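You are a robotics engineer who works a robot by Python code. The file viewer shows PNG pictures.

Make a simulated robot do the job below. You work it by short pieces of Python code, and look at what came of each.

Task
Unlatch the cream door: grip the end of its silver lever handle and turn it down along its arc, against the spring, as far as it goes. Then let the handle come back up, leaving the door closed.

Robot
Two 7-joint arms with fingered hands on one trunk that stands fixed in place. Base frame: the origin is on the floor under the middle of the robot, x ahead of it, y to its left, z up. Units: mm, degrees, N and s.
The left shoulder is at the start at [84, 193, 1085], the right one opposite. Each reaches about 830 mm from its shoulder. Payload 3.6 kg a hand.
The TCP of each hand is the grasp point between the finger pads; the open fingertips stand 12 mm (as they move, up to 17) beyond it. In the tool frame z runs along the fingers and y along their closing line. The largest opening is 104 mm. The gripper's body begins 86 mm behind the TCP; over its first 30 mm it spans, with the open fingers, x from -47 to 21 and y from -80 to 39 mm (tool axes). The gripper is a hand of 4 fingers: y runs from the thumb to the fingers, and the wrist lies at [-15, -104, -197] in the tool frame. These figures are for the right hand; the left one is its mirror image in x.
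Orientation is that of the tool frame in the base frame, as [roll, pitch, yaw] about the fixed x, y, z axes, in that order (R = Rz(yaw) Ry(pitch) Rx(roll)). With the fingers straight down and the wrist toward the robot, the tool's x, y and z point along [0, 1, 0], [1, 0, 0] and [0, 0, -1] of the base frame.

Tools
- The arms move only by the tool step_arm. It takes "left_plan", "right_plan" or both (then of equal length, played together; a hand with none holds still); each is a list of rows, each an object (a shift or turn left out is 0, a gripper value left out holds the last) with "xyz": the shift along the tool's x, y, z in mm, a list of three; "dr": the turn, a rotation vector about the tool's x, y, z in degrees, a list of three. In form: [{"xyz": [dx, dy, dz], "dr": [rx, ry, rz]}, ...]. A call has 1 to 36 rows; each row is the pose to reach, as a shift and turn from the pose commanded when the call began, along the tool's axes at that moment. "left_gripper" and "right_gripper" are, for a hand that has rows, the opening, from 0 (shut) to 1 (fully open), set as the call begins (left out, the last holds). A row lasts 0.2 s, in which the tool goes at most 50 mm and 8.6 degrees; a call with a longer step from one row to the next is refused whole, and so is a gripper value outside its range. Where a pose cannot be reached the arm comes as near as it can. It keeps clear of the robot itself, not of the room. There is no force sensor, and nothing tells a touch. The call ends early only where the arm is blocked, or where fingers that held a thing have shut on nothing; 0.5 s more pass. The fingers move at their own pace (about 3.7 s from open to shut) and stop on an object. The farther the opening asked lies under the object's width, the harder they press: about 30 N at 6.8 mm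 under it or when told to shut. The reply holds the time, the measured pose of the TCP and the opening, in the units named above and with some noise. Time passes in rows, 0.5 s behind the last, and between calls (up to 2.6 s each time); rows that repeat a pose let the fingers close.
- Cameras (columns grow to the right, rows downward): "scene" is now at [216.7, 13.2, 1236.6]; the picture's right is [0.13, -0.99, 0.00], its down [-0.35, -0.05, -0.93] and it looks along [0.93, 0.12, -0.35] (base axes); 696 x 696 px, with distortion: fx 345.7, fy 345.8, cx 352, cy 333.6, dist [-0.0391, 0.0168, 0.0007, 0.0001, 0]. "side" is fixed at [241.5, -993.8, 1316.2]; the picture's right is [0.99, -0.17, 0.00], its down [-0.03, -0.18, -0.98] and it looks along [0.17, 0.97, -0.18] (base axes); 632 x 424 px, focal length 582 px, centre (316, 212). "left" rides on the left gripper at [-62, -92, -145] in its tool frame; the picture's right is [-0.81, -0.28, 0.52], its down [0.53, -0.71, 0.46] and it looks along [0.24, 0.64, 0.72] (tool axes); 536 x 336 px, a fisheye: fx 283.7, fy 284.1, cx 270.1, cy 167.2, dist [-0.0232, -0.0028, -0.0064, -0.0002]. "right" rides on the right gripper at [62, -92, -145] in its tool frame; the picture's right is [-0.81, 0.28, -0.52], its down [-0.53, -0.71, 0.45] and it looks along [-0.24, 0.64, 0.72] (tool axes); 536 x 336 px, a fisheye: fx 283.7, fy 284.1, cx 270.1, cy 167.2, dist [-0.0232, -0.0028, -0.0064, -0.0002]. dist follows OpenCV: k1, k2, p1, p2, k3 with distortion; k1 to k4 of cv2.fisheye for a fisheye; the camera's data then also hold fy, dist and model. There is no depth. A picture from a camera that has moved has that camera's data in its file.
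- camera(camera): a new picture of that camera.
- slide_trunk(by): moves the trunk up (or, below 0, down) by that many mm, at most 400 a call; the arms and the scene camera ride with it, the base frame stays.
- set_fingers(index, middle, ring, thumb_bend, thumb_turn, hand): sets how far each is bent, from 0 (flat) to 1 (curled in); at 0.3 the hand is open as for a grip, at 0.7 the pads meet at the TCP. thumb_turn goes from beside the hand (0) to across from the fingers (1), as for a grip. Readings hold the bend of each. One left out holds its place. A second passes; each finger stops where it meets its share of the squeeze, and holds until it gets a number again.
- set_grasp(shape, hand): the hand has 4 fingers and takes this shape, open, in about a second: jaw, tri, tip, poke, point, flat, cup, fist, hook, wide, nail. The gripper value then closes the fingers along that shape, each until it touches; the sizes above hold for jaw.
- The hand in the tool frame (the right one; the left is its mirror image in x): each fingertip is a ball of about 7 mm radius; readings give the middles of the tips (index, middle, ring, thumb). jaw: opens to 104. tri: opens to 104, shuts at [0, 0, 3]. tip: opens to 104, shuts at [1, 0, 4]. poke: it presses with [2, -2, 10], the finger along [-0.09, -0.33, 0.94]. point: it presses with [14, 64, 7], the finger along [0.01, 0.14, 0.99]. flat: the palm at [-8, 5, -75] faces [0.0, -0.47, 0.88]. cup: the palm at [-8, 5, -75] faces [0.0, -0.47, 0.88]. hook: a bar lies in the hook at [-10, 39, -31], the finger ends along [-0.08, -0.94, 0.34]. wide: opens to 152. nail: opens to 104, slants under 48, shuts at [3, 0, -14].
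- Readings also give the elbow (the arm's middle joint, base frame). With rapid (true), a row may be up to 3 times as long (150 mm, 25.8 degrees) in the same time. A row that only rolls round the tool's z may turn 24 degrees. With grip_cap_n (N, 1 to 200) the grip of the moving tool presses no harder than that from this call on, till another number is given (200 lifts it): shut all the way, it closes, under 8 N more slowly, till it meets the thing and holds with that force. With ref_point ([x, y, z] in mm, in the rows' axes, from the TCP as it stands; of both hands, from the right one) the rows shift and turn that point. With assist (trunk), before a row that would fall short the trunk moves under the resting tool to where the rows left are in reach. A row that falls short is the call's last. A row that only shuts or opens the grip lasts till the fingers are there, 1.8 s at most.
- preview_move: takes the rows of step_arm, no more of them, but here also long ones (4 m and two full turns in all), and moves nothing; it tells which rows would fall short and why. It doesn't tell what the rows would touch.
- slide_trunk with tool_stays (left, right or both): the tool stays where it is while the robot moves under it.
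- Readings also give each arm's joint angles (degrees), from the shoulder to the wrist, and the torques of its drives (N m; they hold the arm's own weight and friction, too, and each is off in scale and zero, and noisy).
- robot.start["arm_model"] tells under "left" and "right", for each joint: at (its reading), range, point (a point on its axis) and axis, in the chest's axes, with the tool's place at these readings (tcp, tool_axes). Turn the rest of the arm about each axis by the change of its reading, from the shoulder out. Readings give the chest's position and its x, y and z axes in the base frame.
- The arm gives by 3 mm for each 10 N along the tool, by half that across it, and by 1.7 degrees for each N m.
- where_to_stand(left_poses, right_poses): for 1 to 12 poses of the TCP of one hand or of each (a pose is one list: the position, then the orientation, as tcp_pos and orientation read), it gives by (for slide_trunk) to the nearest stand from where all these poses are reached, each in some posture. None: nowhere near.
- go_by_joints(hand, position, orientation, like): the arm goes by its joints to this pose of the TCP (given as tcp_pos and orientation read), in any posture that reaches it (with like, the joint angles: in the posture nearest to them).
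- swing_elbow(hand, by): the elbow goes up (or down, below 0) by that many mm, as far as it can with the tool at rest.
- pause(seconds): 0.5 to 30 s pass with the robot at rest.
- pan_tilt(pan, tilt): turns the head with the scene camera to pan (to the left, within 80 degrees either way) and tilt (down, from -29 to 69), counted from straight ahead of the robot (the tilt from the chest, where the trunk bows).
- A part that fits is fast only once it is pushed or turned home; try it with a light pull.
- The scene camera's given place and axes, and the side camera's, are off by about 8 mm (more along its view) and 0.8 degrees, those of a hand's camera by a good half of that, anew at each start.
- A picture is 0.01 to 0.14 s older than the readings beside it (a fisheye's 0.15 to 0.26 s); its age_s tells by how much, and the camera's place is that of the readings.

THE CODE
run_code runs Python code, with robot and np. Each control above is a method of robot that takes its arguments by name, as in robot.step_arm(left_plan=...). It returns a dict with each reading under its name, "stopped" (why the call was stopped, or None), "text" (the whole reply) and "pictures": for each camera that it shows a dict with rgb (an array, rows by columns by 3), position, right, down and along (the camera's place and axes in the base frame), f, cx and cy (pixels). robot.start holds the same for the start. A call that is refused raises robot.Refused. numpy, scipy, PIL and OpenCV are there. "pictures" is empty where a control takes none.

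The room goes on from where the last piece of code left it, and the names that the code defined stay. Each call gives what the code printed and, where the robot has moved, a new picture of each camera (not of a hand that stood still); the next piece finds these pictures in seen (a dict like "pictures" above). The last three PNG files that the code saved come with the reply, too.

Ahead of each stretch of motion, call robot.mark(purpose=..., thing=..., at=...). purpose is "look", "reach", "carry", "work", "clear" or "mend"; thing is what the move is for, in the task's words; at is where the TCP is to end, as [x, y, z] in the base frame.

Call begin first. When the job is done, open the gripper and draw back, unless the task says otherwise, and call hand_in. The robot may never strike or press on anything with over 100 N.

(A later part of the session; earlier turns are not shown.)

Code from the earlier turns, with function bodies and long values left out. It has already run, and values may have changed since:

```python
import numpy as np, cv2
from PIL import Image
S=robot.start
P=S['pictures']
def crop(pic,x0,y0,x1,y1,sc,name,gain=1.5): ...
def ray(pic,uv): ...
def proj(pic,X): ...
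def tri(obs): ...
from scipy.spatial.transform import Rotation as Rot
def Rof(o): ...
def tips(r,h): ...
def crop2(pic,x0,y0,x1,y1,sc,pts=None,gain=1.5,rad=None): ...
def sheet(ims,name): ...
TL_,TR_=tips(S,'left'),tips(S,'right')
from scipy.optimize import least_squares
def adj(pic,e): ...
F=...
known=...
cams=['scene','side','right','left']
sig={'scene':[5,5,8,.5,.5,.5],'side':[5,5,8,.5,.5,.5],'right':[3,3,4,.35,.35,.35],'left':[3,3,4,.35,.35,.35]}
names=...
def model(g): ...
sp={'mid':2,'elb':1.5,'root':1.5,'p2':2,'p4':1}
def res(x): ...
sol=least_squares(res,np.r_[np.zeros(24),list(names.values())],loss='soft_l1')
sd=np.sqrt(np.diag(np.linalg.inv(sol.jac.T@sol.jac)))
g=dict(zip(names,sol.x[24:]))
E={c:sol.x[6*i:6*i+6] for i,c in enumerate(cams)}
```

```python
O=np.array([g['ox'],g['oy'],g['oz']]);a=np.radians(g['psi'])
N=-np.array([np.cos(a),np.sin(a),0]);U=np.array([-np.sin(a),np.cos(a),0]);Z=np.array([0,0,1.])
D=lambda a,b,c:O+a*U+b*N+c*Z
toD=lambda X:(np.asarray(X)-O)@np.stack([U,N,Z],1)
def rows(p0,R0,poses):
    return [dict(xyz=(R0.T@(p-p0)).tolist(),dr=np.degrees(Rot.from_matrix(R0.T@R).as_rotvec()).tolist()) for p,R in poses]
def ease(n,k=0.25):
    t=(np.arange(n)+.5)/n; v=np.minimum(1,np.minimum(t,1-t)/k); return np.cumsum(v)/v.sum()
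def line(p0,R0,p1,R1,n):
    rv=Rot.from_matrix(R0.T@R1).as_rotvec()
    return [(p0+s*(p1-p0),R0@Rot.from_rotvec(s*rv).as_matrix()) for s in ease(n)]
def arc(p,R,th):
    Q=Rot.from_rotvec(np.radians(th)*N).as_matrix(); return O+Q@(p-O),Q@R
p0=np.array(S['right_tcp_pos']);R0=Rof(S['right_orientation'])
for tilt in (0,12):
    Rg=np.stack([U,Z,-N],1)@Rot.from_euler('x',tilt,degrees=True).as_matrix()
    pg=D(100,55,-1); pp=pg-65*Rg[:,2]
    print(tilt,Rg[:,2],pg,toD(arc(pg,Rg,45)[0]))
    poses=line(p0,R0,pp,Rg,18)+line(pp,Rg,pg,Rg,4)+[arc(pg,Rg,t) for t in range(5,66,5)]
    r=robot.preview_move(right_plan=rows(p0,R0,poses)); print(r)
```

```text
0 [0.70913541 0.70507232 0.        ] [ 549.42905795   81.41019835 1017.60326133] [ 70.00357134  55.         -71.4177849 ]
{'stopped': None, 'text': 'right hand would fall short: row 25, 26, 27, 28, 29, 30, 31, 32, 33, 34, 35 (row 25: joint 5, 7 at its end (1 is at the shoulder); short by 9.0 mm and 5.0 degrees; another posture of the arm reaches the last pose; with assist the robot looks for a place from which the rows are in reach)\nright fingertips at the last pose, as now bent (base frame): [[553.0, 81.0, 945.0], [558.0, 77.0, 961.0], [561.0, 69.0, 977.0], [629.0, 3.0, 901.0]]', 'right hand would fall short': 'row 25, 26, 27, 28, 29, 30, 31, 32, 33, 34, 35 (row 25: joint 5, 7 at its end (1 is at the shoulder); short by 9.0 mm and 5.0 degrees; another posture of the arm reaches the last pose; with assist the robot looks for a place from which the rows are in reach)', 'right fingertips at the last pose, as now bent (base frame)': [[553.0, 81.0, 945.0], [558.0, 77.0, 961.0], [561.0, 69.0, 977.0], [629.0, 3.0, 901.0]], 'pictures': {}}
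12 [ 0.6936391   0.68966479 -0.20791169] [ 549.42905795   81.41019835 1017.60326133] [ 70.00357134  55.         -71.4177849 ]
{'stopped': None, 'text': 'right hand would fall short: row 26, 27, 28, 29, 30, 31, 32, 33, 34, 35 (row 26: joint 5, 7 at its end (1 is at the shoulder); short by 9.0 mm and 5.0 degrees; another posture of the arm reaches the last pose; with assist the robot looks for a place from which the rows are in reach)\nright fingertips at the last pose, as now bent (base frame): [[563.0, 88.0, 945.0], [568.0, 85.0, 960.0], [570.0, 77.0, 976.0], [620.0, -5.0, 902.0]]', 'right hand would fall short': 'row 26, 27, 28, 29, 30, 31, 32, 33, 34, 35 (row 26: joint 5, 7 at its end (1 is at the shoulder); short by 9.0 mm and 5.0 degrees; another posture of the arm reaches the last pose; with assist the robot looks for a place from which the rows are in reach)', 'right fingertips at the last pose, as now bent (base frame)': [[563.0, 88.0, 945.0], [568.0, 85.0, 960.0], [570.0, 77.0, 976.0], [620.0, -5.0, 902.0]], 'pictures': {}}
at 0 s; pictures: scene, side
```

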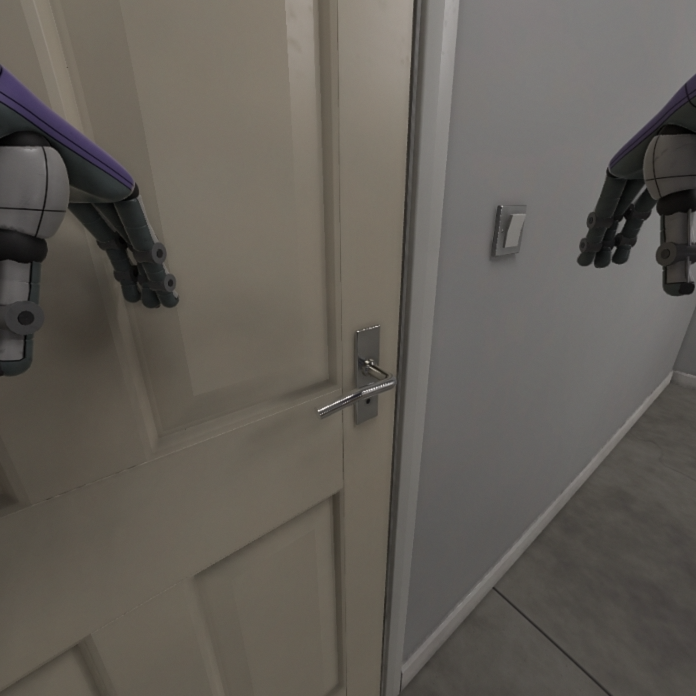

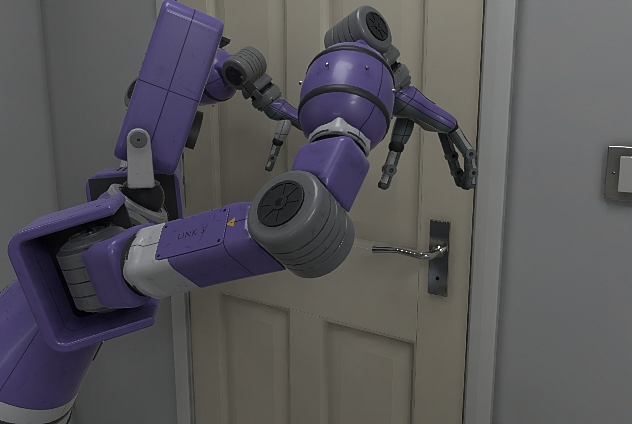

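```python
AM=S['arm_model']['right']
def fk(q,r=S,full=False,AM=AM):
    Cp=np.array(r['chest position']);CR=np.array(r['chest axes']).T
    R=np.eye(3);t=np.zeros(3);pts=[];axs=[]
    for i in range(7):
        p=np.array(AM['point'][i]);ax=np.array(AM['axis'][i]);ax=ax/np.linalg.norm(ax)
        pts.append(Cp+CR@(R@p+t));axs.append(CR@R@ax)
        Q=Rot.from_rotvec(ax*np.radians(q[i]-AM['at'][i])).as_matrix()
        t=R@(p-Q@p)+t;R=R@Q
    p=Cp+CR@(R@np.array(AM['tcp'])+t);RR=CR@R@np.array(AM['tool_axes']).T
    return (p,RR,np.array(pts),np.array(axs)) if full else (p,RR)
q0=np.array(S['right_joint angles']);print(fk(q0,full=True))
lo,hi=np.array(AM['range']).T
def ik(p,R,qs,w=0.01):
    def f(q):
        a,b=fk(q);return np.r_[a-p,5*np.degrees(Rot.from_matrix(R.T@b).as_rotvec()),w*(q-qs)]
    s=least_squares(f,np.clip(qs,lo+1,hi-1),bounds=(lo,hi));return s.x,np.linalg.norm(s.fun[:6])
rng=np.random.default_rng(0)
Rg=np.stack([U,Z,-N],1)@Rot.from_euler('x',8,degrees=True).as_matrix()
out=[]
for i in range(30):
    q,e=ik(pg,Rg,rng.uniform(lo,hi))
    if e<1: out.append(np.r_[q,fk(q,full=True)[2][3]])
np.set_printoptions(suppress=True,linewidth=160,precision=1)
print(np.array(sorted(out,key=lambda v:(v[5]>0,v[-1]))))
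```

```text
(array([ 535.89184766, -181.72431855, 1190.80314783]), array([[ 4.33593844e-04,  1.00003130e+00,  2.70584803e-03],
       [ 9.99999968e-01, -4.32626395e-04, -1.13958465e-04],
       [-7.33516332e-05,  2.70589688e-03, -1.00003147e+00]]), array([[  84.078     , -124.2       , 1085.462     ],
       [  84.078     , -192.2       , 1085.462     ],
       [ 155.65352846, -249.0519026 , 1105.48898155],
       [ 331.29607325, -363.59281754, 1173.33967169],
       [ 378.41698773, -321.80681055, 1246.60677663],
       [ 430.88655204, -196.63554672, 1387.75864497],
       [ 464.13379789, -196.63730411, 1343.90583878]]), array([[ 0.00000000e+00, -1.00000000e+00,  0.00000000e+00],
       [ 2.68934123e-01,  0.00000000e+00, -9.63149655e-01],
       [ 7.65083093e-01, -6.07442456e-01,  2.13660201e-01],
       [-5.74696516e-01, -4.94453278e-01,  6.52094234e-01],
       [ 2.67570053e-01,  6.39451077e-01,  7.20762396e-01],
       [-5.59318228e-01,  7.12193122e-01, -4.24188178e-01],
       [ 6.03922596e-01, -3.31886213e-04, -7.97032125e-01]]))
[[  43.   -16.8  -10.2  114.2   73.9  -36.1  -68.5  161.3  -97.1  797. ]
 [  42.7  -18.3   -9.1  114.2   73.6  -37.7  -69.3  159.6  -89.6  799.1]
 [  53.9   11.7  -32.5  114.2   50.    -4.9  -24.1  215.  -240.1  804.8]
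 [  55.8   14.4  -35.2  114.2    7.9   -3.1   20.1  222.4 -253.4  811. ]
 [  56.3   15.1  -36.   114.2   -9.1   -3.2   37.7  224.5 -257.   812.9]
 [  85.4   34.4  -73.1  114.2  -74.1  -35.   124.4  304.4 -345.6  923.7]
 [ 103.6   36.   -94.5  114.2  -70.2  -50.2  131.6  336.6 -352.3  991.6]
 [ -66.   145.5   73.2  114.2  -67.3  -58.9  135.7  352.  -345.7 1032. ]
 [ -66.   145.5   73.2  114.2  -67.3  -58.9  135.7  352.  -345.7 1032. ]
 [ -66.   145.5   73.2  114.2  -67.3  -58.9  135.7  352.  -345.7 1032. ]
 [ -66.   145.5   73.2  114.2  -67.3  -58.9  135.7  352.  -345.7 1032. ]
 [  42.   -23.    -5.9  114.2 -107.6   42.5  108.4  155.2  -67.5  806.9]
 [  55.4   13.8  -34.7  114.2 -160.5    3.3 -172.   220.8 -250.6  809.6]
 [  55.4   13.8  -34.7  114.2 -160.5    3.3 -172.   220.8 -250.6  809.6]
 [  55.5   14.   -34.8  114.2 -164.     3.2 -168.3  221.2 -251.4  810. ]
 [  55.5   14.   -34.8  114.2 -164.     3.2 -168.3  221.3 -251.5  810. ]
 [  55.5   14.   -34.8  114.2 -164.     3.2 -168.3  221.3 -251.5  810. ]
 [ -66.   145.5   73.2  114.2  112.7   58.9  -44.2  352.  -345.7 1032. ]
 [ -61.1  147.    67.3  114.2  114.3   63.1  -42.1  358.6 -339.6 1051.9]
 [ 124.4   30.7 -119.4  114.2  116.4   68.2  -39.5  365.5 -329.7 1075.5]
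 [ 137.3   21.7 -135.8  114.2  123.4   81.8  -31.4  377.8 -289.  1136. ]]
at 0 s; pictures: none, as the robot has not moved
```

```python
def Rgrip(tilt,flip=False):
    R=np.stack([U,Z,-N],1)@Rot.from_euler('x',tilt,degrees=True).as_matrix()
    return R@np.diag([-1,-1,1.]) if flip else R
for tilt,flip in [(25,0),(35,0),(45,0),(60,0),(80,0),(0,1),(-15,1),(15,1)]:
    Rg=Rgrip(tilt,flip);pp=pg-65*Rg[:,2]
    poses=line(p0,R0,pp,Rg,20)+line(pp,Rg,pg,Rg,3)+[arc(pg,Rg,t) for t in range(5,66,5)]
    r=robot.preview_move(right_plan=rows(p0,R0,poses))
    print(tilt,flip,round(np.degrees(Rot.from_matrix(R0.T@Rg).magnitude())),r['text'].split('\n')[0])
    q=q0.copy()
    for i,(p,R) in enumerate(poses):
        q,e=ik(p,R,q,0.05)
        if i in (9,19,22,28,31,34): print('   ',i+1,q,round(e,1),fk(q,full=True)[2][3])
```

```text
25 0 77 right hand would fall short: row 28, 29, 30, 31, 32, 33, 34, 35, 36 (row 28: joint 5, 7 at its end (1 is at the shoulder); short by 9.0 mm and 5.0 degrees; another posture of the arm reaches the last pose; with assist the robot looks for a place from which the rows are in reach)
    10 [ 112.6   47.   -45.1  130.7 -127.2   79.1 -123.7] 0.0 [ 311.7 -406.4 1062.6]
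    20 [  64.9   29.4  -35.4  134.2 -164.    34.8 -148.8] 0.0 [ 250.4 -330.6  858.7]
    23 [  65.1   19.2  -37.7  121.6 -164.    29.6 -157.9] 0.0 [ 261.1 -278.2  841.6]
    29 [  74.9   33.2  -52.   116.1 -164.    15.3 -172. ] 18.2 [ 278.5 -343.6  891.8]
    32 [  89.3   40.6  -66.3  112.3 -164.     9.3 -172. ] 44.0 [ 301.2 -374.9  952.3]
    35 [ 106.7   43.7  -83.3  108.9 -164.     5.8 -172. ] 71.6 [ 320.1 -386.9 1017.8]
35 0 70 right hand would fall short: row 29, 30, 31, 32, 33, 34, 35, 36 (row 29: joint 5, 7 at its end (1 is at the shoulder); short by 9.0 mm and 8.0 degrees; another posture of the arm reaches the last pose; with assist the robot looks for a place from which the rows are in reach)
    10 [ 116.5   44.2  -45.8  126.1 -121.8   83.3 -126.8] 0.0 [ 323.2 -394.5 1076.6]
    20 [  87.9   39.5  -51.2  133.9 -161.7   44.2 -129.8] 0.0 [ 302.1 -373.4  951.8]
    23 [  80.2   27.8  -48.7  122.9 -164.    40.3 -141.3] 0.0 [ 305.8 -318.2  903.2]
    29 [  76.9   30.2  -51.4  120.5 -164.    33.1 -172. ] 11.5 [ 290.4 -329.4  893.6]
    32 [  90.4   38.   -65.3  117.4 -164.    27.1 -172. ] 37.5 [ 310.2 -363.7  952.5]
    35 [ 106.8   41.6  -81.6  114.5 -164.    23.8 -172. ] 65.3 [ 327.3 -377.6 1017.1]
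45 0 63 right hand would fall short: row 29, 30, 31, 32, 33, 34, 35, 36 (row 29: joint 5, 7 at its end (1 is at the shoulder); short by 4.0 mm and 3.0 degrees; another posture of the arm reaches the last pose; with assist the robot looks for a place from which the rows are in reach)
    10 [ 120.    41.1  -46.8  121.  -117.5   87.3 -129.6] 0.0 [ 334.1 -381.1 1090.3]
    20 [  98.3   37.   -52.3  130.3 -145.6   54.4 -134.9] 0.0 [ 329.9 -361.4  989.7]
    23 [  93.7   30.8  -56.6  121.8 -153.8   48.6 -136.8] 0.0 [ 335.5 -331.1  960.1]
    29 [  79.9   25.5  -51.4  122.4 -164.    50.4 -172. ] 5.0 [ 307.7 -306.2  897.8]
    32 [  92.1   33.6  -64.8  120.1 -164.    44.5 -172. ] 30.9 [ 324.8 -342.9  952.8]
    35 [ 107.    37.3  -80.2  117.6 -164.    41.  -172. ] 58.7 [ 340.1 -358.6 1014.9]
60 0 53 right hand would fall short: row 31, 32, 33, 34, 35, 36 (row 31: joint 5 at its end (1 is at the shoulder); short by 4.0 mm and 2.0 degrees; another posture of the arm reaches the last pose; with assist the robot looks for a place from which the rows are in reach)
    10 [ 124.7   36.2  -48.6  112.6 -112.5   93.1 -133.5] 0.0 [ 348.4 -358.8 1110.2]
    20 [ 110.5   29.9  -53.3  119.6 -127.1   68.2 -141.7] 0.0 [ 362.9 -327.6 1039.1]
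    23 [ 104.4   27.2  -57.9  115.7 -135.6   62.2 -142.6] 0.0 [ 362.1 -312.7 1005.3]
    29 [ 104.4   26.3  -71.3  120.5 -159.2   66.9 -151.4] 0.0 [ 363.  -305.7  998.7]
    32 [ 135.    24.1 -107.6  119.6 -164.    62.3 -128.5] 14.8 [ 376.  -294.4 1136.1]
    35 [ 166.3  -12.1 -147.   117.5 -164.    64.9  -83.9] 28.7 [ 322.1 -111.4 1272.6]
80 0 46 every row is in reach
    10 [ 129.8   29.4  -51.5  100.5 -108.   100.  -138.3] 0.0 [ 363.4 -325.6 1134.5]
    20 [ 122.2   17.7  -55.5   97.9 -111.9   83.8 -150.5] 0.0 [ 388.9 -264.2 1095.2]
    23 [ 115.2   18.8  -59.4  100.9 -117.9   78.4 -149.7] 0.0 [ 386.5 -269.  1056.4]
    29 [ 117.6   16.3  -75.9  109.4 -141.9   84.3 -149.7] 0.0 [ 390.5 -252.8 1060.7]
    32 [ 118.2   14.9  -85.3  110.8 -154.4   87.3 -151. ] 0.0 [ 392.  -244.3 1059.3]
    35 [ 122.7   13.   -99.1  110.2 -164.    88.7 -148.6] 0.0 [ 394.5 -234.4 1076.5]
0 1 149 right hand would fall short: row 36 (row 36: joint 3, 5 at its end (1 is at the shoulder); short by 6.0 mm and 3.0 degrees; another posture of the arm reaches the last pose; with assist the robot looks for a place from which the rows are in reach)
    10 [116.4  37.4 -40.9 108.7 -98.2 106.3 -51.4] 0.0 [ 344.3 -366.5 1075.2]
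    20 [  86.5   24.9  -41.8  134.  -133.2   90.8   32. ] 0.0 [ 329.7 -305.8  927.4]
    23 [  90.5   17.1  -46.2  120.6 -137.2   86.6   28.6] 0.0 [ 350.4 -264.   936.7]
    29 [  90.5   21.8  -63.4  123.1 -161.7   84.5   19. ] 0.0 [ 342.2 -284.   933.4]
    32 [ 126.9   24.4 -108.5  121.7 -164.    75.2   49.7] 0.2 [ 379.6 -296.2 1093.6]
    35 [ 154.3   -2.2 -147.   118.8 -164.    72.2   85.9] 0.7 [ 363.8 -164.2 1223.9]
-15 1 153 right hand would fall short: row 28, 29, 30, 31, 32, 33, 34, 35, 36 (row 28: joint 5 at its end (1 is at the shoulder); short by 6.0 mm and 4.0 degrees; another posture of the arm reaches the last pose; with assist the robot looks for a place from which the rows are in reach)
    10 [108.8  41.3 -36.5 111.6 -96.8  96.8 -56. ] 0.0 [ 327.7 -385.3 1045.9]
    20 [  65.6   22.8  -36.   137.6 -149.7   74.3   20.3] 0.0 [ 260.6 -297.4  848.9]
    23 [  73.8   14.3  -39.4  125.3 -151.3   73.9   19.1] 0.0 [ 300.  -251.3  866.1]
    29 [  69.7   20.9  -45.4  123.4 -164.    64.3   -2.2] 13.9 [ 277.2 -284.1  856.4]
    32 [  40.4  -23.    -7.7  119.7 -164.    61.9  -80.8] 22.3 [147.1 -66.7 805.3]
    35 [  39.4  -23.    -6.1  116.5 -164.    52.7  -96.9] 10.4 [142.2 -67.4 803.9]
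15 1 145 every row is in reach
    10 [125.5  34.4 -49.1 104.1 -97.3 112.1 -48.3] 0.0 [ 353.2 -350.3 1113.9]
    20 [ 105.5   24.   -49.   123.7 -114.4   98.9   38.6] 0.0 [ 369.6 -299.  1012.8]
    23 [ 106.2   17.1  -54.   111.1 -120.5   93.5   33.7] 0.0 [ 380.5 -261.7 1011. ]
    29 [ 108.3   17.5  -73.7  116.9 -145.2   97.    30.5] 0.0 [ 381.6 -259.2 1013.1]
    32 [ 109.4   17.6  -84.3  116.8 -158.1   98.2   28.4] 0.0 [ 381.7 -259.1 1013.7]
    35 [ 119.9   16.3 -103.9  114.6 -164.    96.8   35.8] 0.0 [ 390.4 -252.8 1059.2]
at 0 s; pictures: scene, side
```

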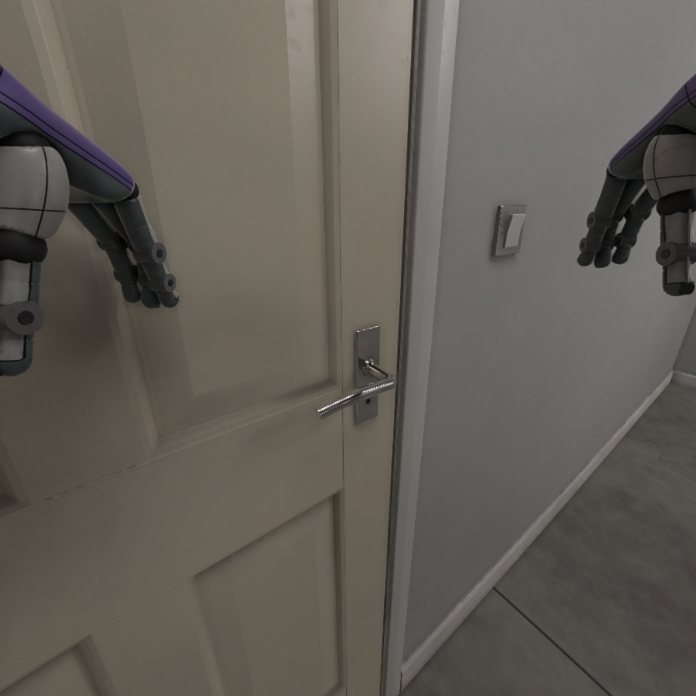

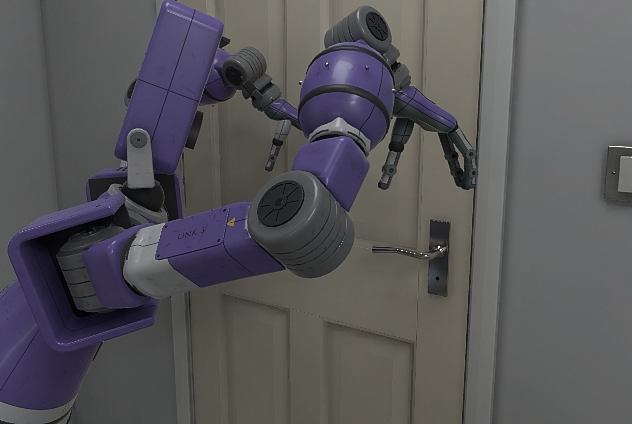

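```python
def Rgrip(tilt,roll=0):
    return Rot.from_rotvec(np.radians(roll)*N).as_matrix()@np.stack([U,Z,-N],1)@Rot.from_euler('x',tilt,degrees=True).as_matrix()
tipsT=np.array(S['right_fingertips'])
for tilt in (5,15):
  Rg=Rgrip(tilt,7);pp=pg-75*Rg[:,2]
  for seed in ([85,34,-73,114,-74,-35,124],[70,30,-50,125,-40,-20,80],[120,30,-110,120,116,60,-40]):
    q1,e=ik(pp,Rg,np.array(seed,float),0.05)
    print('tilt',tilt,'q1',q1,round(e,1))
    mn=1e9;dev=0;path=[]
    for s in np.linspace(0,1,21):
        p,R,pts,_=fk(q0+s*(q1-q0),full=True);T=toD(p+tipsT@R.T);mn=min(mn,T[:,1].min());path.append(p)
        d=(pp-p0)/np.linalg.norm(pp-p0);dev=max(dev,np.linalg.norm((p-p0)-((p-p0)@d)*d))
    path=np.array(path)
    print('   min n',round(mn),'dev',round(dev),'len',round(np.linalg.norm(np.diff(path,axis=0),axis=1).sum()),'zmin',path[:,2].min().round(), path[::4].round().tolist())
    q=q1
    for t in range(0,66,5):
        q,e=ik(*arc(pg,Rg,t),q,0.05)
        if t%20==0: print('     ',t,q,round(e,1),fk(q,full=True)[2][3])
```

```text
tilt 5 q1 [ 82.2  47.5 -73.7 126.1 -84.6 -36.7 127.9] 0.0
   min n 35 dev 112 len 382 zmin 1024.0 [[536.0, -182.0, 1191.0], [588.0, -62.0, 1144.0], [595.0, 16.0, 1122.0], [580.0, 43.0, 1091.0], [544.0, 47.0, 1047.0], [496.0, 29.0, 1024.0]]
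      0 [ 86.4  34.7 -74.5 111.5 -85.8 -34.6 130.1] 0.0 [ 306.  -346.9  927.2]
      20 [  92.4   37.6  -82.9  105.6 -105.8  -34.   136.5] 0.0 [ 312.7 -359.8  951.8]
      40 [ 100.    39.4  -91.9   99.6 -121.7  -35.   139.4] 0.0 [ 321.7 -367.9  981.1]
      60 [ 107.7   40.3  -99.8   94.  -134.9  -35.3  139.5] 0.0 [ 329.5 -372.2 1010.8]
tilt 5 q1 [ 47.5  24.9 -30.5 126.1 -45.1   2.3  72.1] 0.1
   min n 71 dev 96 len 390 zmin 1024.0 [[536.0, -182.0, 1191.0], [539.0, -36.0, 1118.0], [505.0, 57.0, 1102.0], [491.0, 81.0, 1104.0], [496.0, 64.0, 1077.0], [496.0, 29.0, 1024.0]]
      0 [ 55.5  13.7 -33.7 111.5 -47.3   5.4  69.2] 0.0 [ 221.5 -250.5  809.9]
      20 [ 55.4  14.9 -30.6 105.6 -51.9  21.2  57.8] 0.0 [ 221.4 -258.3  811.6]
      40 [ 58.2  17.6 -29.3  99.6 -55.6  33.5  46.1] 0.0 [ 233.5 -273.2  822.1]
      60 [ 62.9  21.  -29.6  94.1 -60.1  42.7  35.3] 0.0 [ 251.7 -290.8  839.7]
tilt 5 q1 [ 119.3   45.1 -116.5  126.1  103.4   63.7  -46.3] 0.0
   min n 121 dev 259 len 751 zmin 1024.0 [[536.0, -182.0, 1191.0], [419.0, -78.0, 1097.0], [290.0, -34.0, 1115.0], [285.0, -12.0, 1198.0], [403.0, 16.0, 1191.0], [496.0, 29.0, 1024.0]]
      0 [ 118.1   33.  -112.9  111.5  107.    62.4  -43. ] 0.0 [ 358.1 -339.6 1048. ]
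      20 [ 120.7   32.9 -119.5  105.6   94.3   59.1  -46.9] 0.0 [ 358.7 -340.6 1057.7]
      40 [ 124.2   32.7 -125.6   99.5   83.1   56.   -50.8] 0.0 [ 359.7 -340.7 1072.1]
      60 [ 128.6   32.2 -131.3   94.    73.3   52.7  -55.2] 0.0 [ 360.5 -339.8 1090.6]
tilt 15 q1 [ 93.6  50.4 -78.3 132.7 -54.7 -35.8 108. ] 0.1
   min n 59 dev 98 len 366 zmin 1037.0 [[536.0, -182.0, 1191.0], [561.0, -51.0, 1149.0], [544.0, 35.0, 1139.0], [528.0, 62.0, 1125.0], [515.0, 56.0, 1084.0], [496.0, 32.0, 1037.0]]
      0 [ 94.1  37.8 -78.6 117.6 -58.5 -33.2 110.6] 0.0 [ 317.1 -360.8  961. ]
      20 [ 94.6  39.5 -82.  113.2 -76.1 -26.7 109.9] 0.0 [ 313.  -368.3  963.7]
      40 [ 98.5  41.2 -87.8 108.3 -95.2 -23.4 113.2] 0.0 [ 314.7 -375.9  979.2]
      60 [ 105.5   42.4  -96.   103.4 -111.   -22.7  114.7] 0.0 [ 320.8 -381.2 1005.2]
tilt 15 q1 [ 69.5  42.5 -50.9 132.8 -35.9 -21.5  79.1] 0.0
   min n 76 dev 105 len 382 zmin 1037.0 [[536.0, -182.0, 1191.0], [540.0, -42.0, 1137.0], [507.0, 46.0, 1135.0], [494.0, 67.0, 1140.0], [501.0, 53.0, 1105.0], [496.0, 32.0, 1037.0]]
      0 [ 72.8  29.7 -53.1 117.6 -39.8 -16.8  78.1] 0.0 [ 276.7 -326.7  878. ]
      20 [ 70.1  30.7 -51.3 113.2 -51.5  -4.4  70.8] 0.0 [ 265.5 -331.8  871.4]
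      40 [ 67.1  30.1 -46.4 108.3 -59.7   9.2  59.3] 0.0 [ 256.  -330.6  863. ]
      60 [ 67.3  30.6 -43.4 103.4 -64.2  20.1  45.6] 0.0 [ 256.8 -333.8  865.6]
tilt 15 q1 [ 127.9   47.4 -116.6  132.7  120.9   56.2  -53.7] 0.0
   min n 109 dev 289 len 834 zmin 1037.0 [[536.0, -182.0, 1191.0], [403.0, -73.0, 1110.0], [266.0, -34.0, 1149.0], [276.0, -13.0, 1249.0], [416.0, 18.0, 1230.0], [496.0, 32.0, 1037.0]]
      0 [ 124.5   35.  -114.   117.5  121.5   55.8  -49.9] 0.0 [ 355.  -349.6 1078.1]
      20 [ 125.9   34.4 -120.3  113.2  110.3   52.9  -57.5] 0.0 [ 356.1 -347.9 1082.1]
      40 [ 128.1   33.9 -126.1  108.3  100.5   49.6  -64.7] 0.0 [ 356.7 -346.7 1090.2]
      60 [ 131.1   33.4 -131.4  103.4   92.1   46.1  -72. ] 0.0 [ 356.8 -345.7 1102.3]
at 0 s; pictures: none, as the robot has not moved
```

```python
hand=np.vstack([tipsT,[[62,-92,-145],[-47,39,-86],[21,39,-86],[-47,-80,-86],[24,74,-20],[-47,74,-20],[-15,-104,-197]]])
LH=np.array(S['left_tcp_pos'])+(hand*[-1,1,1])@Rof(S['left_orientation']).T
lev=np.array([D(u,55,0) for u in range(0,120,10)])
Rg=Rgrip(7,7)
for off in (90,110):
  pp=pg-off*Rg[:,2]-15*U+10*Z
  for seed in ([85,45,-73,128,-74,-35,124],[75,45,-62,128,-65,-25,105]):
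    q1,e=ik(pp,Rg,np.array(seed,float),0.05)
    mn=ml=mv=1e9;path=[]
    for s in np.linspace(0,1,41):
        p,R=fk(q0+s*(q1-q0));H=p+hand@R.T;mn=min(mn,toD(H)[:,1].min());path.append(p)
        ml=min(ml,np.linalg.norm(H[:,None]-LH[None],axis=2).min());mv=min(mv,np.linalg.norm(H[:,None]-lev[None],axis=2).min())
    print(off,pp,q1,round(e,1),'door',round(mn),'left',round(ml),'lever',round(mv),'len',round(np.linalg.norm(np.diff(path,axis=0),axis=1).sum()))
```

```text
90 [ 495.7    8.7 1038.5] [ 84.2  52.5 -72.3 129.5 -79.2 -34.7 127.2] 0.0 door 50 left 129 lever 11 len 356
90 [ 495.7    8.7 1038.5] [ 71.8  48.8 -57.8 129.5 -79.8 -25.6 123.8] 0.1 door 54 left 132 lever 11 len 348
110 [ 481.4   -5.  1040.9] [ 83.2  56.3 -72.2 132.9 -80.  -35.5 128.3] 0.0 door 60 left 139 lever 19 len 354
110 [ 481.4   -5.  1040.9] [ 70.5  52.9 -57.5 132.9 -80.6 -26.9 125.4] 0.1 door 63 left 142 lever 20 len 347
at 0 s; pictures: none, as the robot has not moved
```

```python
def evalp(pp,Rp,seed):
    q1,e=ik(pp,Rp,np.array(seed,float),0.05)
    mn=ml=mv=1e9;path=[]
    for s in np.linspace(0,1,31):
        p,R=fk(q0+s*(q1-q0));H=p+hand@R.T;mn=min(mn,toD(H)[:,1].min());path.append(p)
        ml=min(ml,np.linalg.norm(H[:,None]-LH[None],axis=2).min());mv=min(mv,np.linalg.norm(H[:,None]-lev[None],axis=2).min())
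    path=np.array(path)
    print(toD(pp),q1,round(e,1),'door',round(mn),'left',round(ml),'lever',round(mv),'len',round(np.linalg.norm(np.diff(path,axis=0),axis=1).sum()),'sink',round(pp[2]-path[:,2].min()))
    return q1
for tilt in (10,20):
  print(tilt)
  for d in [(90,170,40),(70,180,60),(50,190,60),(90,170,70)]:
    for seed in ([90,50,-75,130,-55,-35,105],[75,45,-55,130,-35,-25,80]):
        evalp(D(*d),Rgrip(tilt,0),seed)
```

```text
10
[ 90. 170.  40.] [ 84.7  57.3 -70.  138.2 -62.6 -36.6 120. ] 0.0 door 72 left 123 lever 42 len 341 sink 0
[ 90. 170.  40.] [ 57.3  44.5 -38.2 138.2 -41.8 -18.1  89.6] 0.1 door 82 left 120 lever 57 len 353 sink 0
[ 70. 180.  60.] [ 86.6  61.6 -67.  138.4 -61.  -33.8 124.3] 0.0 door 82 left 132 lever 59 len 312 sink 0
[ 70. 180.  60.] [ 59.3  48.6 -34.7 138.4 -37.1 -17.   91.5] 0.1 door 91 left 126 lever 76 len 334 sink 0
[ 50. 190.  60.] [ 86.5  65.6 -66.4 136.8 -67.3 -32.2 133.5] 0.1 door 88 left 152 lever 60 len 298 sink 0
[ 50. 190.  60.] [ 54.8  49.2 -27.6 136.8 -34.7 -11.6  91. ] 0.1 door 98 left 141 lever 80 len 324 sink 0
[ 90. 170.  70.] [ 89.4  57.6 -68.6 140.1 -52.8 -36.5 114.9] 0.0 door 79 left 109 lever 69 len 330 sink 0
[ 90. 170.  70.] [ 66.8  48.1 -42.7 140.1 -35.6 -24.   89.7] 0.0 door 85 left 108 lever 83 len 354 sink 0
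20
[ 90. 170.  40.] [ 96.3  60.5 -74.7 141.9 -37.6 -35.5 106. ] 0.0 door 91 left 113 lever 75 len 351 sink 0
[ 90. 170.  40.] [ 76.4  55.2 -52.4 141.9 -23.5 -29.1  85.7] 0.0 door 94 left 113 lever 92 len 378 sink 0
[ 70. 180.  60.] [ 99.   65.  -72.3 141.4 -35.1 -31.3 109.3] 0.0 door 102 left 125 lever 91 len 321 sink 0
[ 70. 180.  60.] [ 79.1  59.9 -49.9 141.4 -19.8 -26.1  88.7] 0.0 door 104 left 125 lever 108 len 355 sink 0
[ 50. 190.  60.] [ 96.3  68.8 -69.1 139.7 -40.1 -26.7 115.8] 0.0 door 109 left 146 lever 91 len 291 sink 0
[ 50. 190.  60.] [ 75.4  63.3 -45.2 139.7 -22.1 -21.1  93. ] 0.0 door 112 left 145 lever 107 len 323 sink 0
[ 90. 170.  70.] [103.2  60.9 -74.9 142.9 -28.6 -36.4 103.2] 0.1 door 95 left 104 lever 103 len 354 sink 0
[ 90. 170.  70.] [ 84.3  56.1 -53.8 142.9 -15.3 -32.   83.9] 0.0 door 97 left 106 lever 113 len 397 sink 0
at 0 s; pictures: none, as the robot has not moved
```

```python
pp=D(55,190,58);Rp=Rgrip(19,0)
q1=evalp(pp,Rp,[99,66,-73,139,-42,-30,115]);print(fk(q1,full=True)[2][3])
robot.mark(purpose='reach',thing='end of the silver lever handle',at=pg.round().tolist())
r=robot.go_by_joints(hand='right',position=pp.tolist(),orientation=Rot.from_matrix(Rp).as_euler('xyz',degrees=True).tolist(),like=q1.tolist())
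print(r['text']); r1=r
```

```text
[ 55. 190.  58.] [ 97.5  68.5 -71.9 140.2 -43.8 -28.8 118.3] 0.0 door 105 left 144 lever 85 len 295 sink 0
[ 214.  -472.3 1032. ]
Traceback (most recent call last):
  File "code12", line 5, in <module>
    r=robot.go_by_joints(hand='right',position=pp.tolist(),orientation=Rot.from_matrix(Rp).as_euler('xyz',degrees=True).tolist(),like=q1.tolist())
Refused: it found no way there; nothing moved
at 0 s; pictures: scene, side
```

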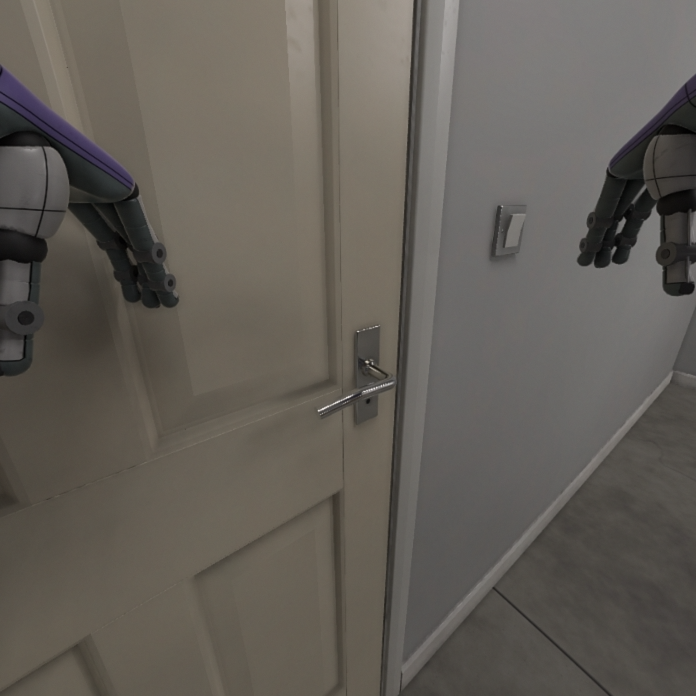

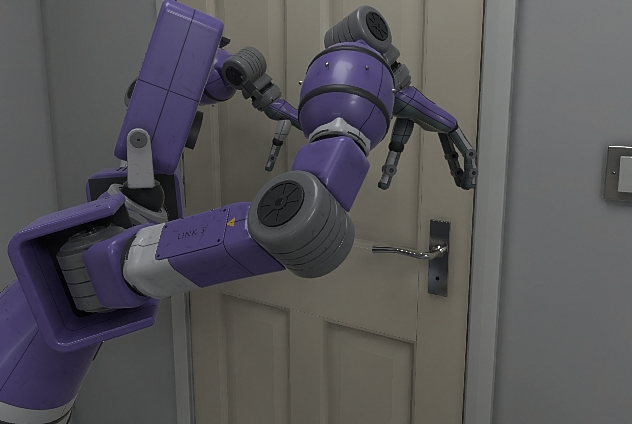

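```python
Rg=Rgrip(7,7);pp=pg-70*Rg[:,2]
_,_,pts,axs=fk(q0,full=True)
a7=R0.T@axs[6];print('j7 axis in tool',a7*100,'wrist',R0.T@(pts[5]-p0))
def longway(p0,R0,p1,R1,ss,ax):
    v0=R0@ax;v1=R1@ax;c=np.cross(v0,v1);sw=c/np.linalg.norm(c)*np.arccos(v0@v1)
    tw=Rot.from_matrix((Rot.from_rotvec(sw).as_matrix()@R0).T@R1).as_rotvec()@ax
    if tw<0: tw+=2*np.pi
    print('swing',np.degrees(np.linalg.norm(sw)),'twist',np.degrees(tw))
    return [(p0+s*(p1-p0),Rot.from_rotvec(s*sw).as_matrix()@R0@Rot.from_rotvec(s*tw*ax).as_matrix()) for s in ss]
tail=line(pp,Rg,pg,Rg,1)+[arc(pg,Rg,t) for t in range(10,61,10)]
a7/=np.linalg.norm(a7)
poses=longway(p0,R0,pp,Rg,np.linspace(0,1,29)[1:],a7)+tail
print(robot.preview_move(right_plan=rows(p0,R0,poses))['text'].split('\n')[0])
q=q0.copy()
for i,(p,R) in enumerate(poses):
    q,e=ik(p,R,q,0.05)
    if i%3==0: print('   ',i+1,q,round(e,1),fk(q,full=True)[2][[3,5]].ravel())
for seed in ([85,45,-73,128,-60,-35,110],[60,35,-40,128,-40,-5,70]):
    q1,e=ik(pp,Rg,np.array(seed,float),0.05)
    poses=[fk(q0+s*(q1-q0)) for s in np.linspace(0,1,29)[1:]]+tail
    print(q1,sum(np.degrees(Rot.from_matrix(a[1].T@b[1]).magnitude()) for a,b in zip(poses[:27],poses[1:28])))
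    print(robot.preview_move(right_plan=rows(p0,R0,poses))['text'].split('\n')[0])
```

```text
j7 axis in tool [-0.  60.1 79.9] wrist [ -14.5 -105.  -197.6]
swing 92.86136407768215 twist 338.1449983023986
right hand would fall short: row 14, 15, 16, 17, 18, 19, 20, 21, 22, 23, 24, 25, 26, 27, 28, 29, 30, 31, 32, 33, 34, 35 (row 14: joint 4 at its end (1 is at the shoulder); short by 10.0 mm and 13.0 degrees; another posture of the arm reaches the last pose; with assist the robot looks for a place from which the rows are in reach)
    1 [ 135.6   39.7  -48.5   96.9 -108.2  112.4 -122.1] 0.0 [ 328.2 -374.9 1157.7  419.2 -204.8 1373.4]
    4 [ 123.    45.8  -39.2  112.8 -109.8  105.3  -81.6] 0.0 [ 314.9 -403.2 1106.   383.2 -220.4 1319.8]
    7 [ 107.2   48.3  -30.2  127.4 -115.8   97.1  -41.6] 0.0 [ 300.8 -415.5 1048.3  352.7 -219.8 1255.1]
    10 [  90.5   43.1  -23.   138.3 -128.4   91.6   -4.8] 0.0 [ 296.5 -397.   979.8  330.9 -202.5 1191.4]
    13 [  76.2   29.7  -19.4  144.  -144.3   88.3   24.1] 1.9 [ 291.4 -338.4  901.4  319.4 -175.7 1139.2]
    16 [  64.5   13.6  -17.8  144.  -155.6   80.4   45.8] 10.7 [ 265.  -257.   837.9  321.7 -149.1 1100.4]
    19 [  53.1   -1.4  -15.   144.  -157.5   70.5   64.1] 7.6 [ 215.1 -177.   801.2  317.9 -132.6 1068.1]
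    22 [  43.5  -14.1  -10.   143.  -147.4   62.9   79.2] 0.0 [ 164.9 -111.3  793.7  318.1 -130.  1038.5]
    25 [  38.   -22.5   -3.3  137.2 -127.8   58.5   92.3] 0.0 [ 135.7  -71.4  800.9  337.3 -133.   999.3]
    28 [  36.5  -23.     0.6  126.8 -105.1   54.9  107.2] 0.0 [ 128.2  -70.5  800.   368.9 -131.2  948.8]
    31 [ 46.  -16.2  -3.  107.3 -95.   53.9  78.6] 0.0 [ 177.4 -103.5  799.7  440.9 -105.2  919.3]
    34 [ 52.4  -6.6  -2.4  98.7 -91.   64.5  53.1] 0.0 [ 212.1 -155.   801.8  480.1 -144.6  910.5]
[ 83.1  47.1 -73.1 126.8 -78.9 -35.  123.4] 314.8433700278776
right hand would fall short: row 18, 19, 20, 21, 22, 23, 24, 25, 26, 27, 28, 29, 30, 31, 32, 33, 34, 35 (row 18: joint 1, 5 at its end (1 is at the shoulder); short by 2.0 mm and 85.0 degrees; another posture of the arm reaches the last pose; with assist the robot looks for a place from which the rows are in reach)
[ 51.3  28.1 -34.2 126.8 -40.8  -2.6  70.2] 303.24748996779374
right hand would fall short: row 19, 20, 21, 22, 23, 24, 25, 26, 27, 28, 29, 30, 31, 32, 33, 34, 35 (row 19: joint 1, 5 at its end (1 is at the shoulder); short by 2.0 mm and 91.0 degrees; another posture of the arm reaches the last pose; with assist the robot looks for a place from which the rows are in reach)
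at 0 s; pictures: scene, side
```

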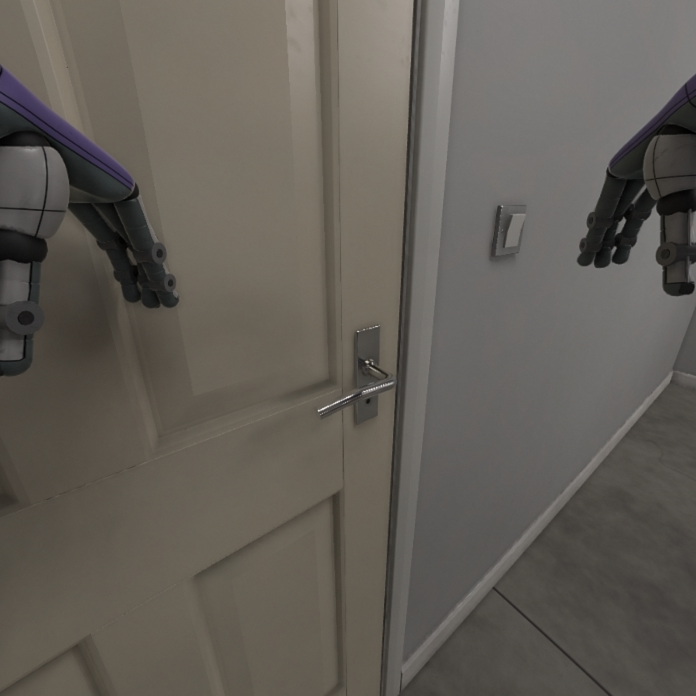

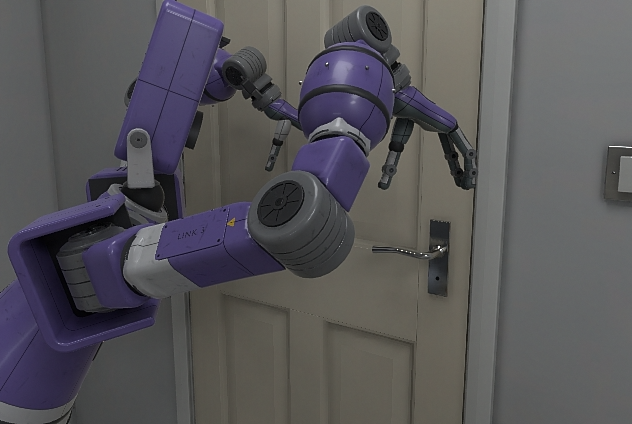

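```python
AL=S['arm_model']['left'];ql0=np.array(S['left_joint angles']);pl0=np.array(S['left_tcp_pos']);Rl0=Rof(S['left_orientation'])
def ikl(p,R,qs,w=0.05):
    def f(q):
        a,b=fk(q,AM=AL);return np.r_[a-p,5*np.degrees(Rot.from_matrix(R.T@b).as_rotvec()),w*(q-qs)]
    s=least_squares(f,np.clip(qs,lo+1,hi-1),bounds=(lo,hi));return s.x,np.linalg.norm(s.fun[:6])
for tilt in (5,20,35):
    Rg=Rgrip(tilt,7);pp=pg-70*Rg[:,2]
    poses=line(pl0,Rl0,pp,Rg,20)+line(pp,Rg,pg,Rg,3)+[arc(pg,Rg,t) for t in range(5,66,5)]
    print('left',tilt,robot.preview_move(left_plan=rows(pl0,Rl0,poses))['text'].split('\n')[0])
    q=ql0.copy()
    for i,(p,R) in enumerate(poses):
        q,e=ikl(p,R,q)
        if i in (9,19,22,28,31,34): print('   ',i+1,q,round(e,1),toD(fk(q,full=True,AM=AL)[2][3]))
FL=np.diag([-1,-1,1.])
for tilt in (8,12,16,20):
    Rg=Rgrip(tilt,7)@FL;pp=pg-70*Rg[:,2]
    poses=line(p0,R0,pp,Rg,20)+line(pp,Rg,pg,Rg,3)+[arc(pg,Rg,t) for t in range(5,66,5)]
    print('right thumb up',tilt,robot.preview_move(right_plan=rows(p0,R0,poses))['text'].split('\n')[0])
```

```text
left 5 left hand would fall short: row 10, 11, 12, 13, 14, 15, 16, 17, 18, 19, 20, 21, 22, 23, 24, 25, 26, 27, 28, 29, 30, 31, 32, 33, 34, 35, 36 (row 10: joint 2, 4, 6 at its end (1 is at the shoulder); short by 16.0 mm and 6.0 degrees; no clear posture reaches the last pose from here; it does with the tool turned by [-3.0, 3.0, -14.0] degrees about the base axes; with assist the robot looks for a place from which the rows are in reach)
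    10 [ -12.6  147.    76.5  144.    57.3 -115.   115. ] 24.8 [466.7  58.3 253.9]
    20 [ -66.   147.    77.8  125.   -51.  -115.    77.2] 166.2 [418.8  10.2  15. ]
    23 [ -66.   147.    78.3  116.6  -45.6 -115.    84.6] 127.6 [418.7  10.2  15.3]
    29 [ -66.   147.    76.5  108.8  -33.7 -115.   124.2] 196.6 [419.   10.3  14.4]
    32 [ -66.   147.    75.8  106.6  -23.1 -115.   147. ] 222.6 [419.1  10.3  14.1]
    35 [ -66.   147.    75.9  106.2  -11.  -115.   169.9] 240.2 [419.1  10.3  14.1]
left 20 left hand would fall short: row 10, 11, 12, 13, 14, 15, 16, 17, 18, 19, 20, 21, 22, 23, 24, 25, 26, 27, 28, 29, 30, 31, 32, 33, 34, 35, 36 (row 10: joint 2, 6 at its end (1 is at the shoulder); short by 6.0 mm and 2.0 degrees; another posture of the arm reaches the last pose; with assist the robot looks for a place from which the rows are in reach)
    10 [ -13.7  147.    81.9  140.7   64.8 -115.   114.3] 8.0 [465.1  57.3 252.4]
    20 [ -66.   147.    87.5  127.3  -31.9 -115.    82.6] 163.6 [417.6   9.8  19.7]
    23 [ -66.   147.    85.1  119.3  -28.2 -115.    89.8] 124.9 [417.8   9.9  18.6]
    29 [ -66.   147.    79.   113.8  -20.  -115.   131.5] 159.4 [418.6  10.2  15.6]
    32 [ -66.   147.    76.9  112.5  -14.1 -115.   152.4] 172.8 [418.9  10.3  14.6]
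    35 [ -66.   147.    75.9  112.3   -8.  -115.   171.9] 184.6 [419.1  10.3  14.1]
left 35 left hand would fall short: row 11, 12, 13, 14, 15, 16, 17, 18, 19, 20, 21, 22, 23, 24, 25, 26, 27, 28, 29, 30, 31, 32, 33, 34, 35, 36 (row 11: joint 2, 6 at its end (1 is at the shoulder); short by 10.0 mm and 3.0 degrees; another posture of the arm reaches the last pose; with assist the robot looks for a place from which the rows are in reach)
    10 [  -1.6  147.    73.4  135.5   75.6 -101.7  113.7] 0.1 [494.   85.3 288.5]
    20 [ -24.7  147.    70.4  134.1   37.2 -115.   123.9] 146.8 [442.   32.4 204.2]
    23 [ -38.8  147.    70.3  125.4   20.9 -115.   119.2] 117.7 [423.5  13.7 141.5]
    29 [ -66.   147.    82.8  118.8   -7.9 -115.   135.8] 118.5 [418.   10.   17.4]
    32 [ -66.   147.    78.9  118.4   -6.7 -115.   155.2] 121.7 [418.6  10.2  15.5]
    35 [ -66.   147.    76.6  118.3   -5.8 -115.   172. ] 130.2 [419.   10.3  14.4]
right thumb up 8 every row is in reach
right thumb up 12 every row is in reach
right thumb up 16 every row is in reach
right thumb up 20 every row is in reach
at 0 s; pictures: scene, side
```

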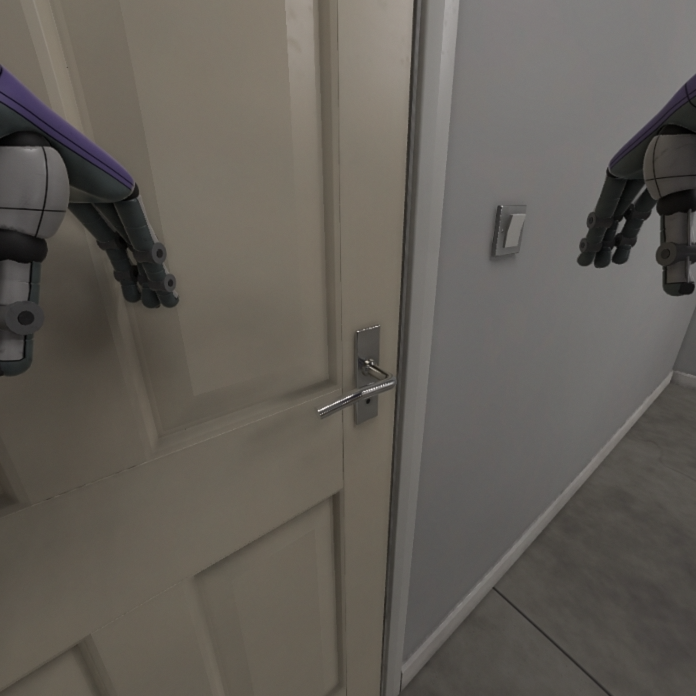

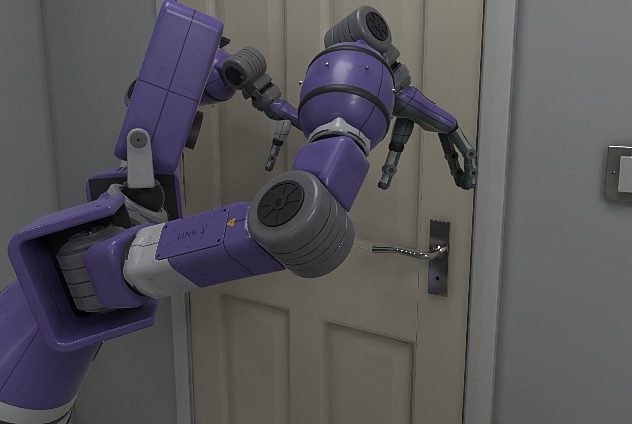

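```python
Rg=Rgrip(9,7)@FL;pg=D(98,54,-0.5);pp=pg-60*Rg[:,2]
poses=line(p0,R0,pp,Rg,25)
mn=ml=mv=1e9
for p,R in poses:
    H=p+hand@R.T;mn=min(mn,toD(H)[:,1].min());ml=min(ml,np.linalg.norm(H[:,None]-LH[None],axis=2).min());mv=min(mv,np.linalg.norm(H[:,None]-lev[None],axis=2).min())
print('clear door,left,lever',mn,ml,mv)
pv=robot.preview_move(right_plan=rows(p0,R0,poses+[(pg,Rg)]+[arc(pg,Rg,t) for t in range(10,61,10)]))['text'].split('\n')[0];print(pv)
assert mn>70 and ml>70 and mv>50 and pv.startswith('every')
robot.mark(purpose='reach',thing='end of the silver lever handle',at=pg.round().tolist())
r=robot.set_grasp(shape='tri',hand='right');print(r['right_fingertips'])
r1=r=robot.step_arm(right_plan=rows(p0,R0,poses),right_gripper=0.5)
cp,cR=poses[-1]
print(r['text']);print(cp,Rot.from_matrix(cR).as_euler('xyz',degrees=True))
```

```text
clear door,left,lever 102.96085327018409 167.9332386251199 81.03684300239213
every row is in reach
[[8.7, 58.0, 2.9], [-9.1, 59.4, 3.5], [-25.4, -7.1, -50.3], [0.3, -58.9, 1.1]]
time_s: 6.3
left_tcp_pos: [402.6, 202.0, 1170.5]
left_orientation: [-180.0, -0.1, 90.0]
left_finger_gap: 103.7
left_shape: jaw
left_bend: [0.3, 0.3, 0.3, 0.3, 0.97]
left_fingertips: [[-5.5, 57.7, 3.5], [11.3, 58.7, 4.2], [28.0, 59.8, 0.0], [0.1, -59.3, 1.8]]
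left_joint angles: [36.8, 131.9, 39.1, 118.7, 119.4, -72.4, 49.7]
left_joint torques: [3.92, 4.86, 4.08, -3.63, -0.61, 0.4, 0.05]
left_elbow: [92.2, 412.0, 1307.0]
right_tcp_pos: [507.7, 40.3, 1026.7]
right_orientation: [-98.9, -6.9, -45.3]
right_finger_gap: 51.4
right_shape: tri
right_bend: [0.5, 0.5, 0.95, 0.5, 1.0]
right_fingertips: [[7.7, 31.8, 3.9], [-8.6, 32.5, 2.5], [-25.3, -7.3, -55.6], [0.2, -34.4, 3.1]]
right_joint angles: [118.9, 33.1, -69.3, 128.9, -118.7, 81.5, 46.0]
right_joint torques: [14.41, 0.26, 5.71, -1.01, -0.67, -0.43, -0.11]
right_elbow: [358.4, -341.1, 1070.8]
right joints allow a turn about the tool's z of: [290.0, -100.0]
trunk travel left (down, up): [-315.0, 221.0]
chest position: [67.6, 1.3, 1094.3]
chest axes: [[0.8336, 0.0, -0.5524], [0.0, 1.0, -0.0001], [0.5524, 0.0, 0.8336]]
head pan, tilt: [7.4, 20.8]
[ 508.7   39.7 1027.4] [-99.   -7.  -45.2]
at 6 s; pictures: scene, right, side
```

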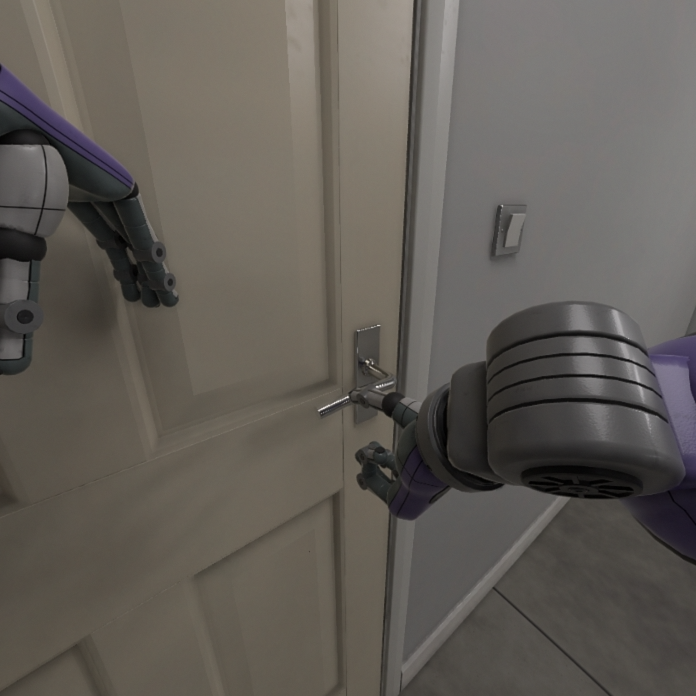

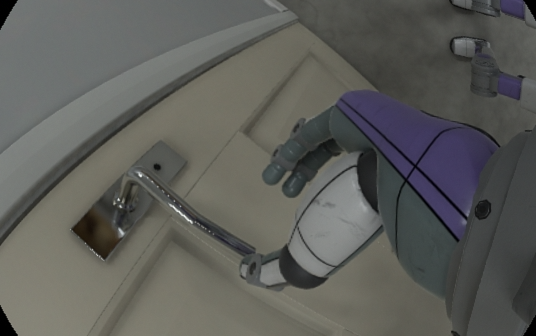

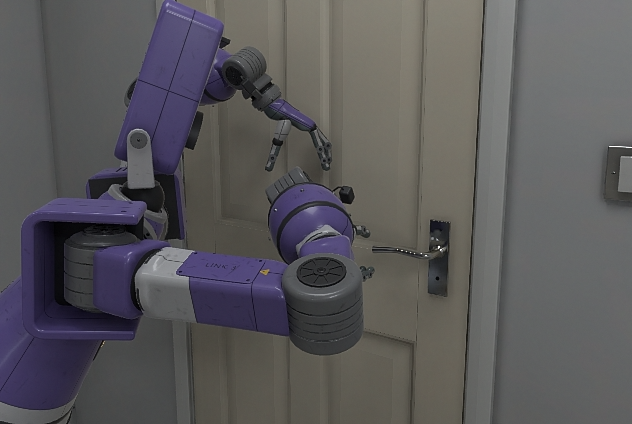

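```python
V1=dict(seen)
M=model(g);pts=np.array([M[k] for k in ('TL','TR','BL','BR','key','tip','mid','elb','root','p1','q1')])
C={c:adj(V1[c],E[c]) for c in ('scene','right','side')}
T1=tips(r1,'right')
sheet([crop2(C['right'],60,120,320,300,5,np.vstack([pts,T1]),1.8)],'a.png')
sheet([crop2(C['scene'],305,315,420,500,5,np.vstack([pts,T1]),2),crop2(C['side'],345,210,460,305,7,np.vstack([pts,T1]),2)],'b.png')
print(proj(C['right'],pts))
```

```text
[[100.6 256.5]
 [ 66.9 226.5]
 [182.9 158.2]
 [156.5 137.1]
 [152.9 164.3]
 [246.9 251.3]
 [188.4 216.6]
 [130.2 167. ]
 [120.9 197.1]
 [234.6 127.6]
 [166.  213.8]]
at 6 s; pictures: a.png, b.png
```

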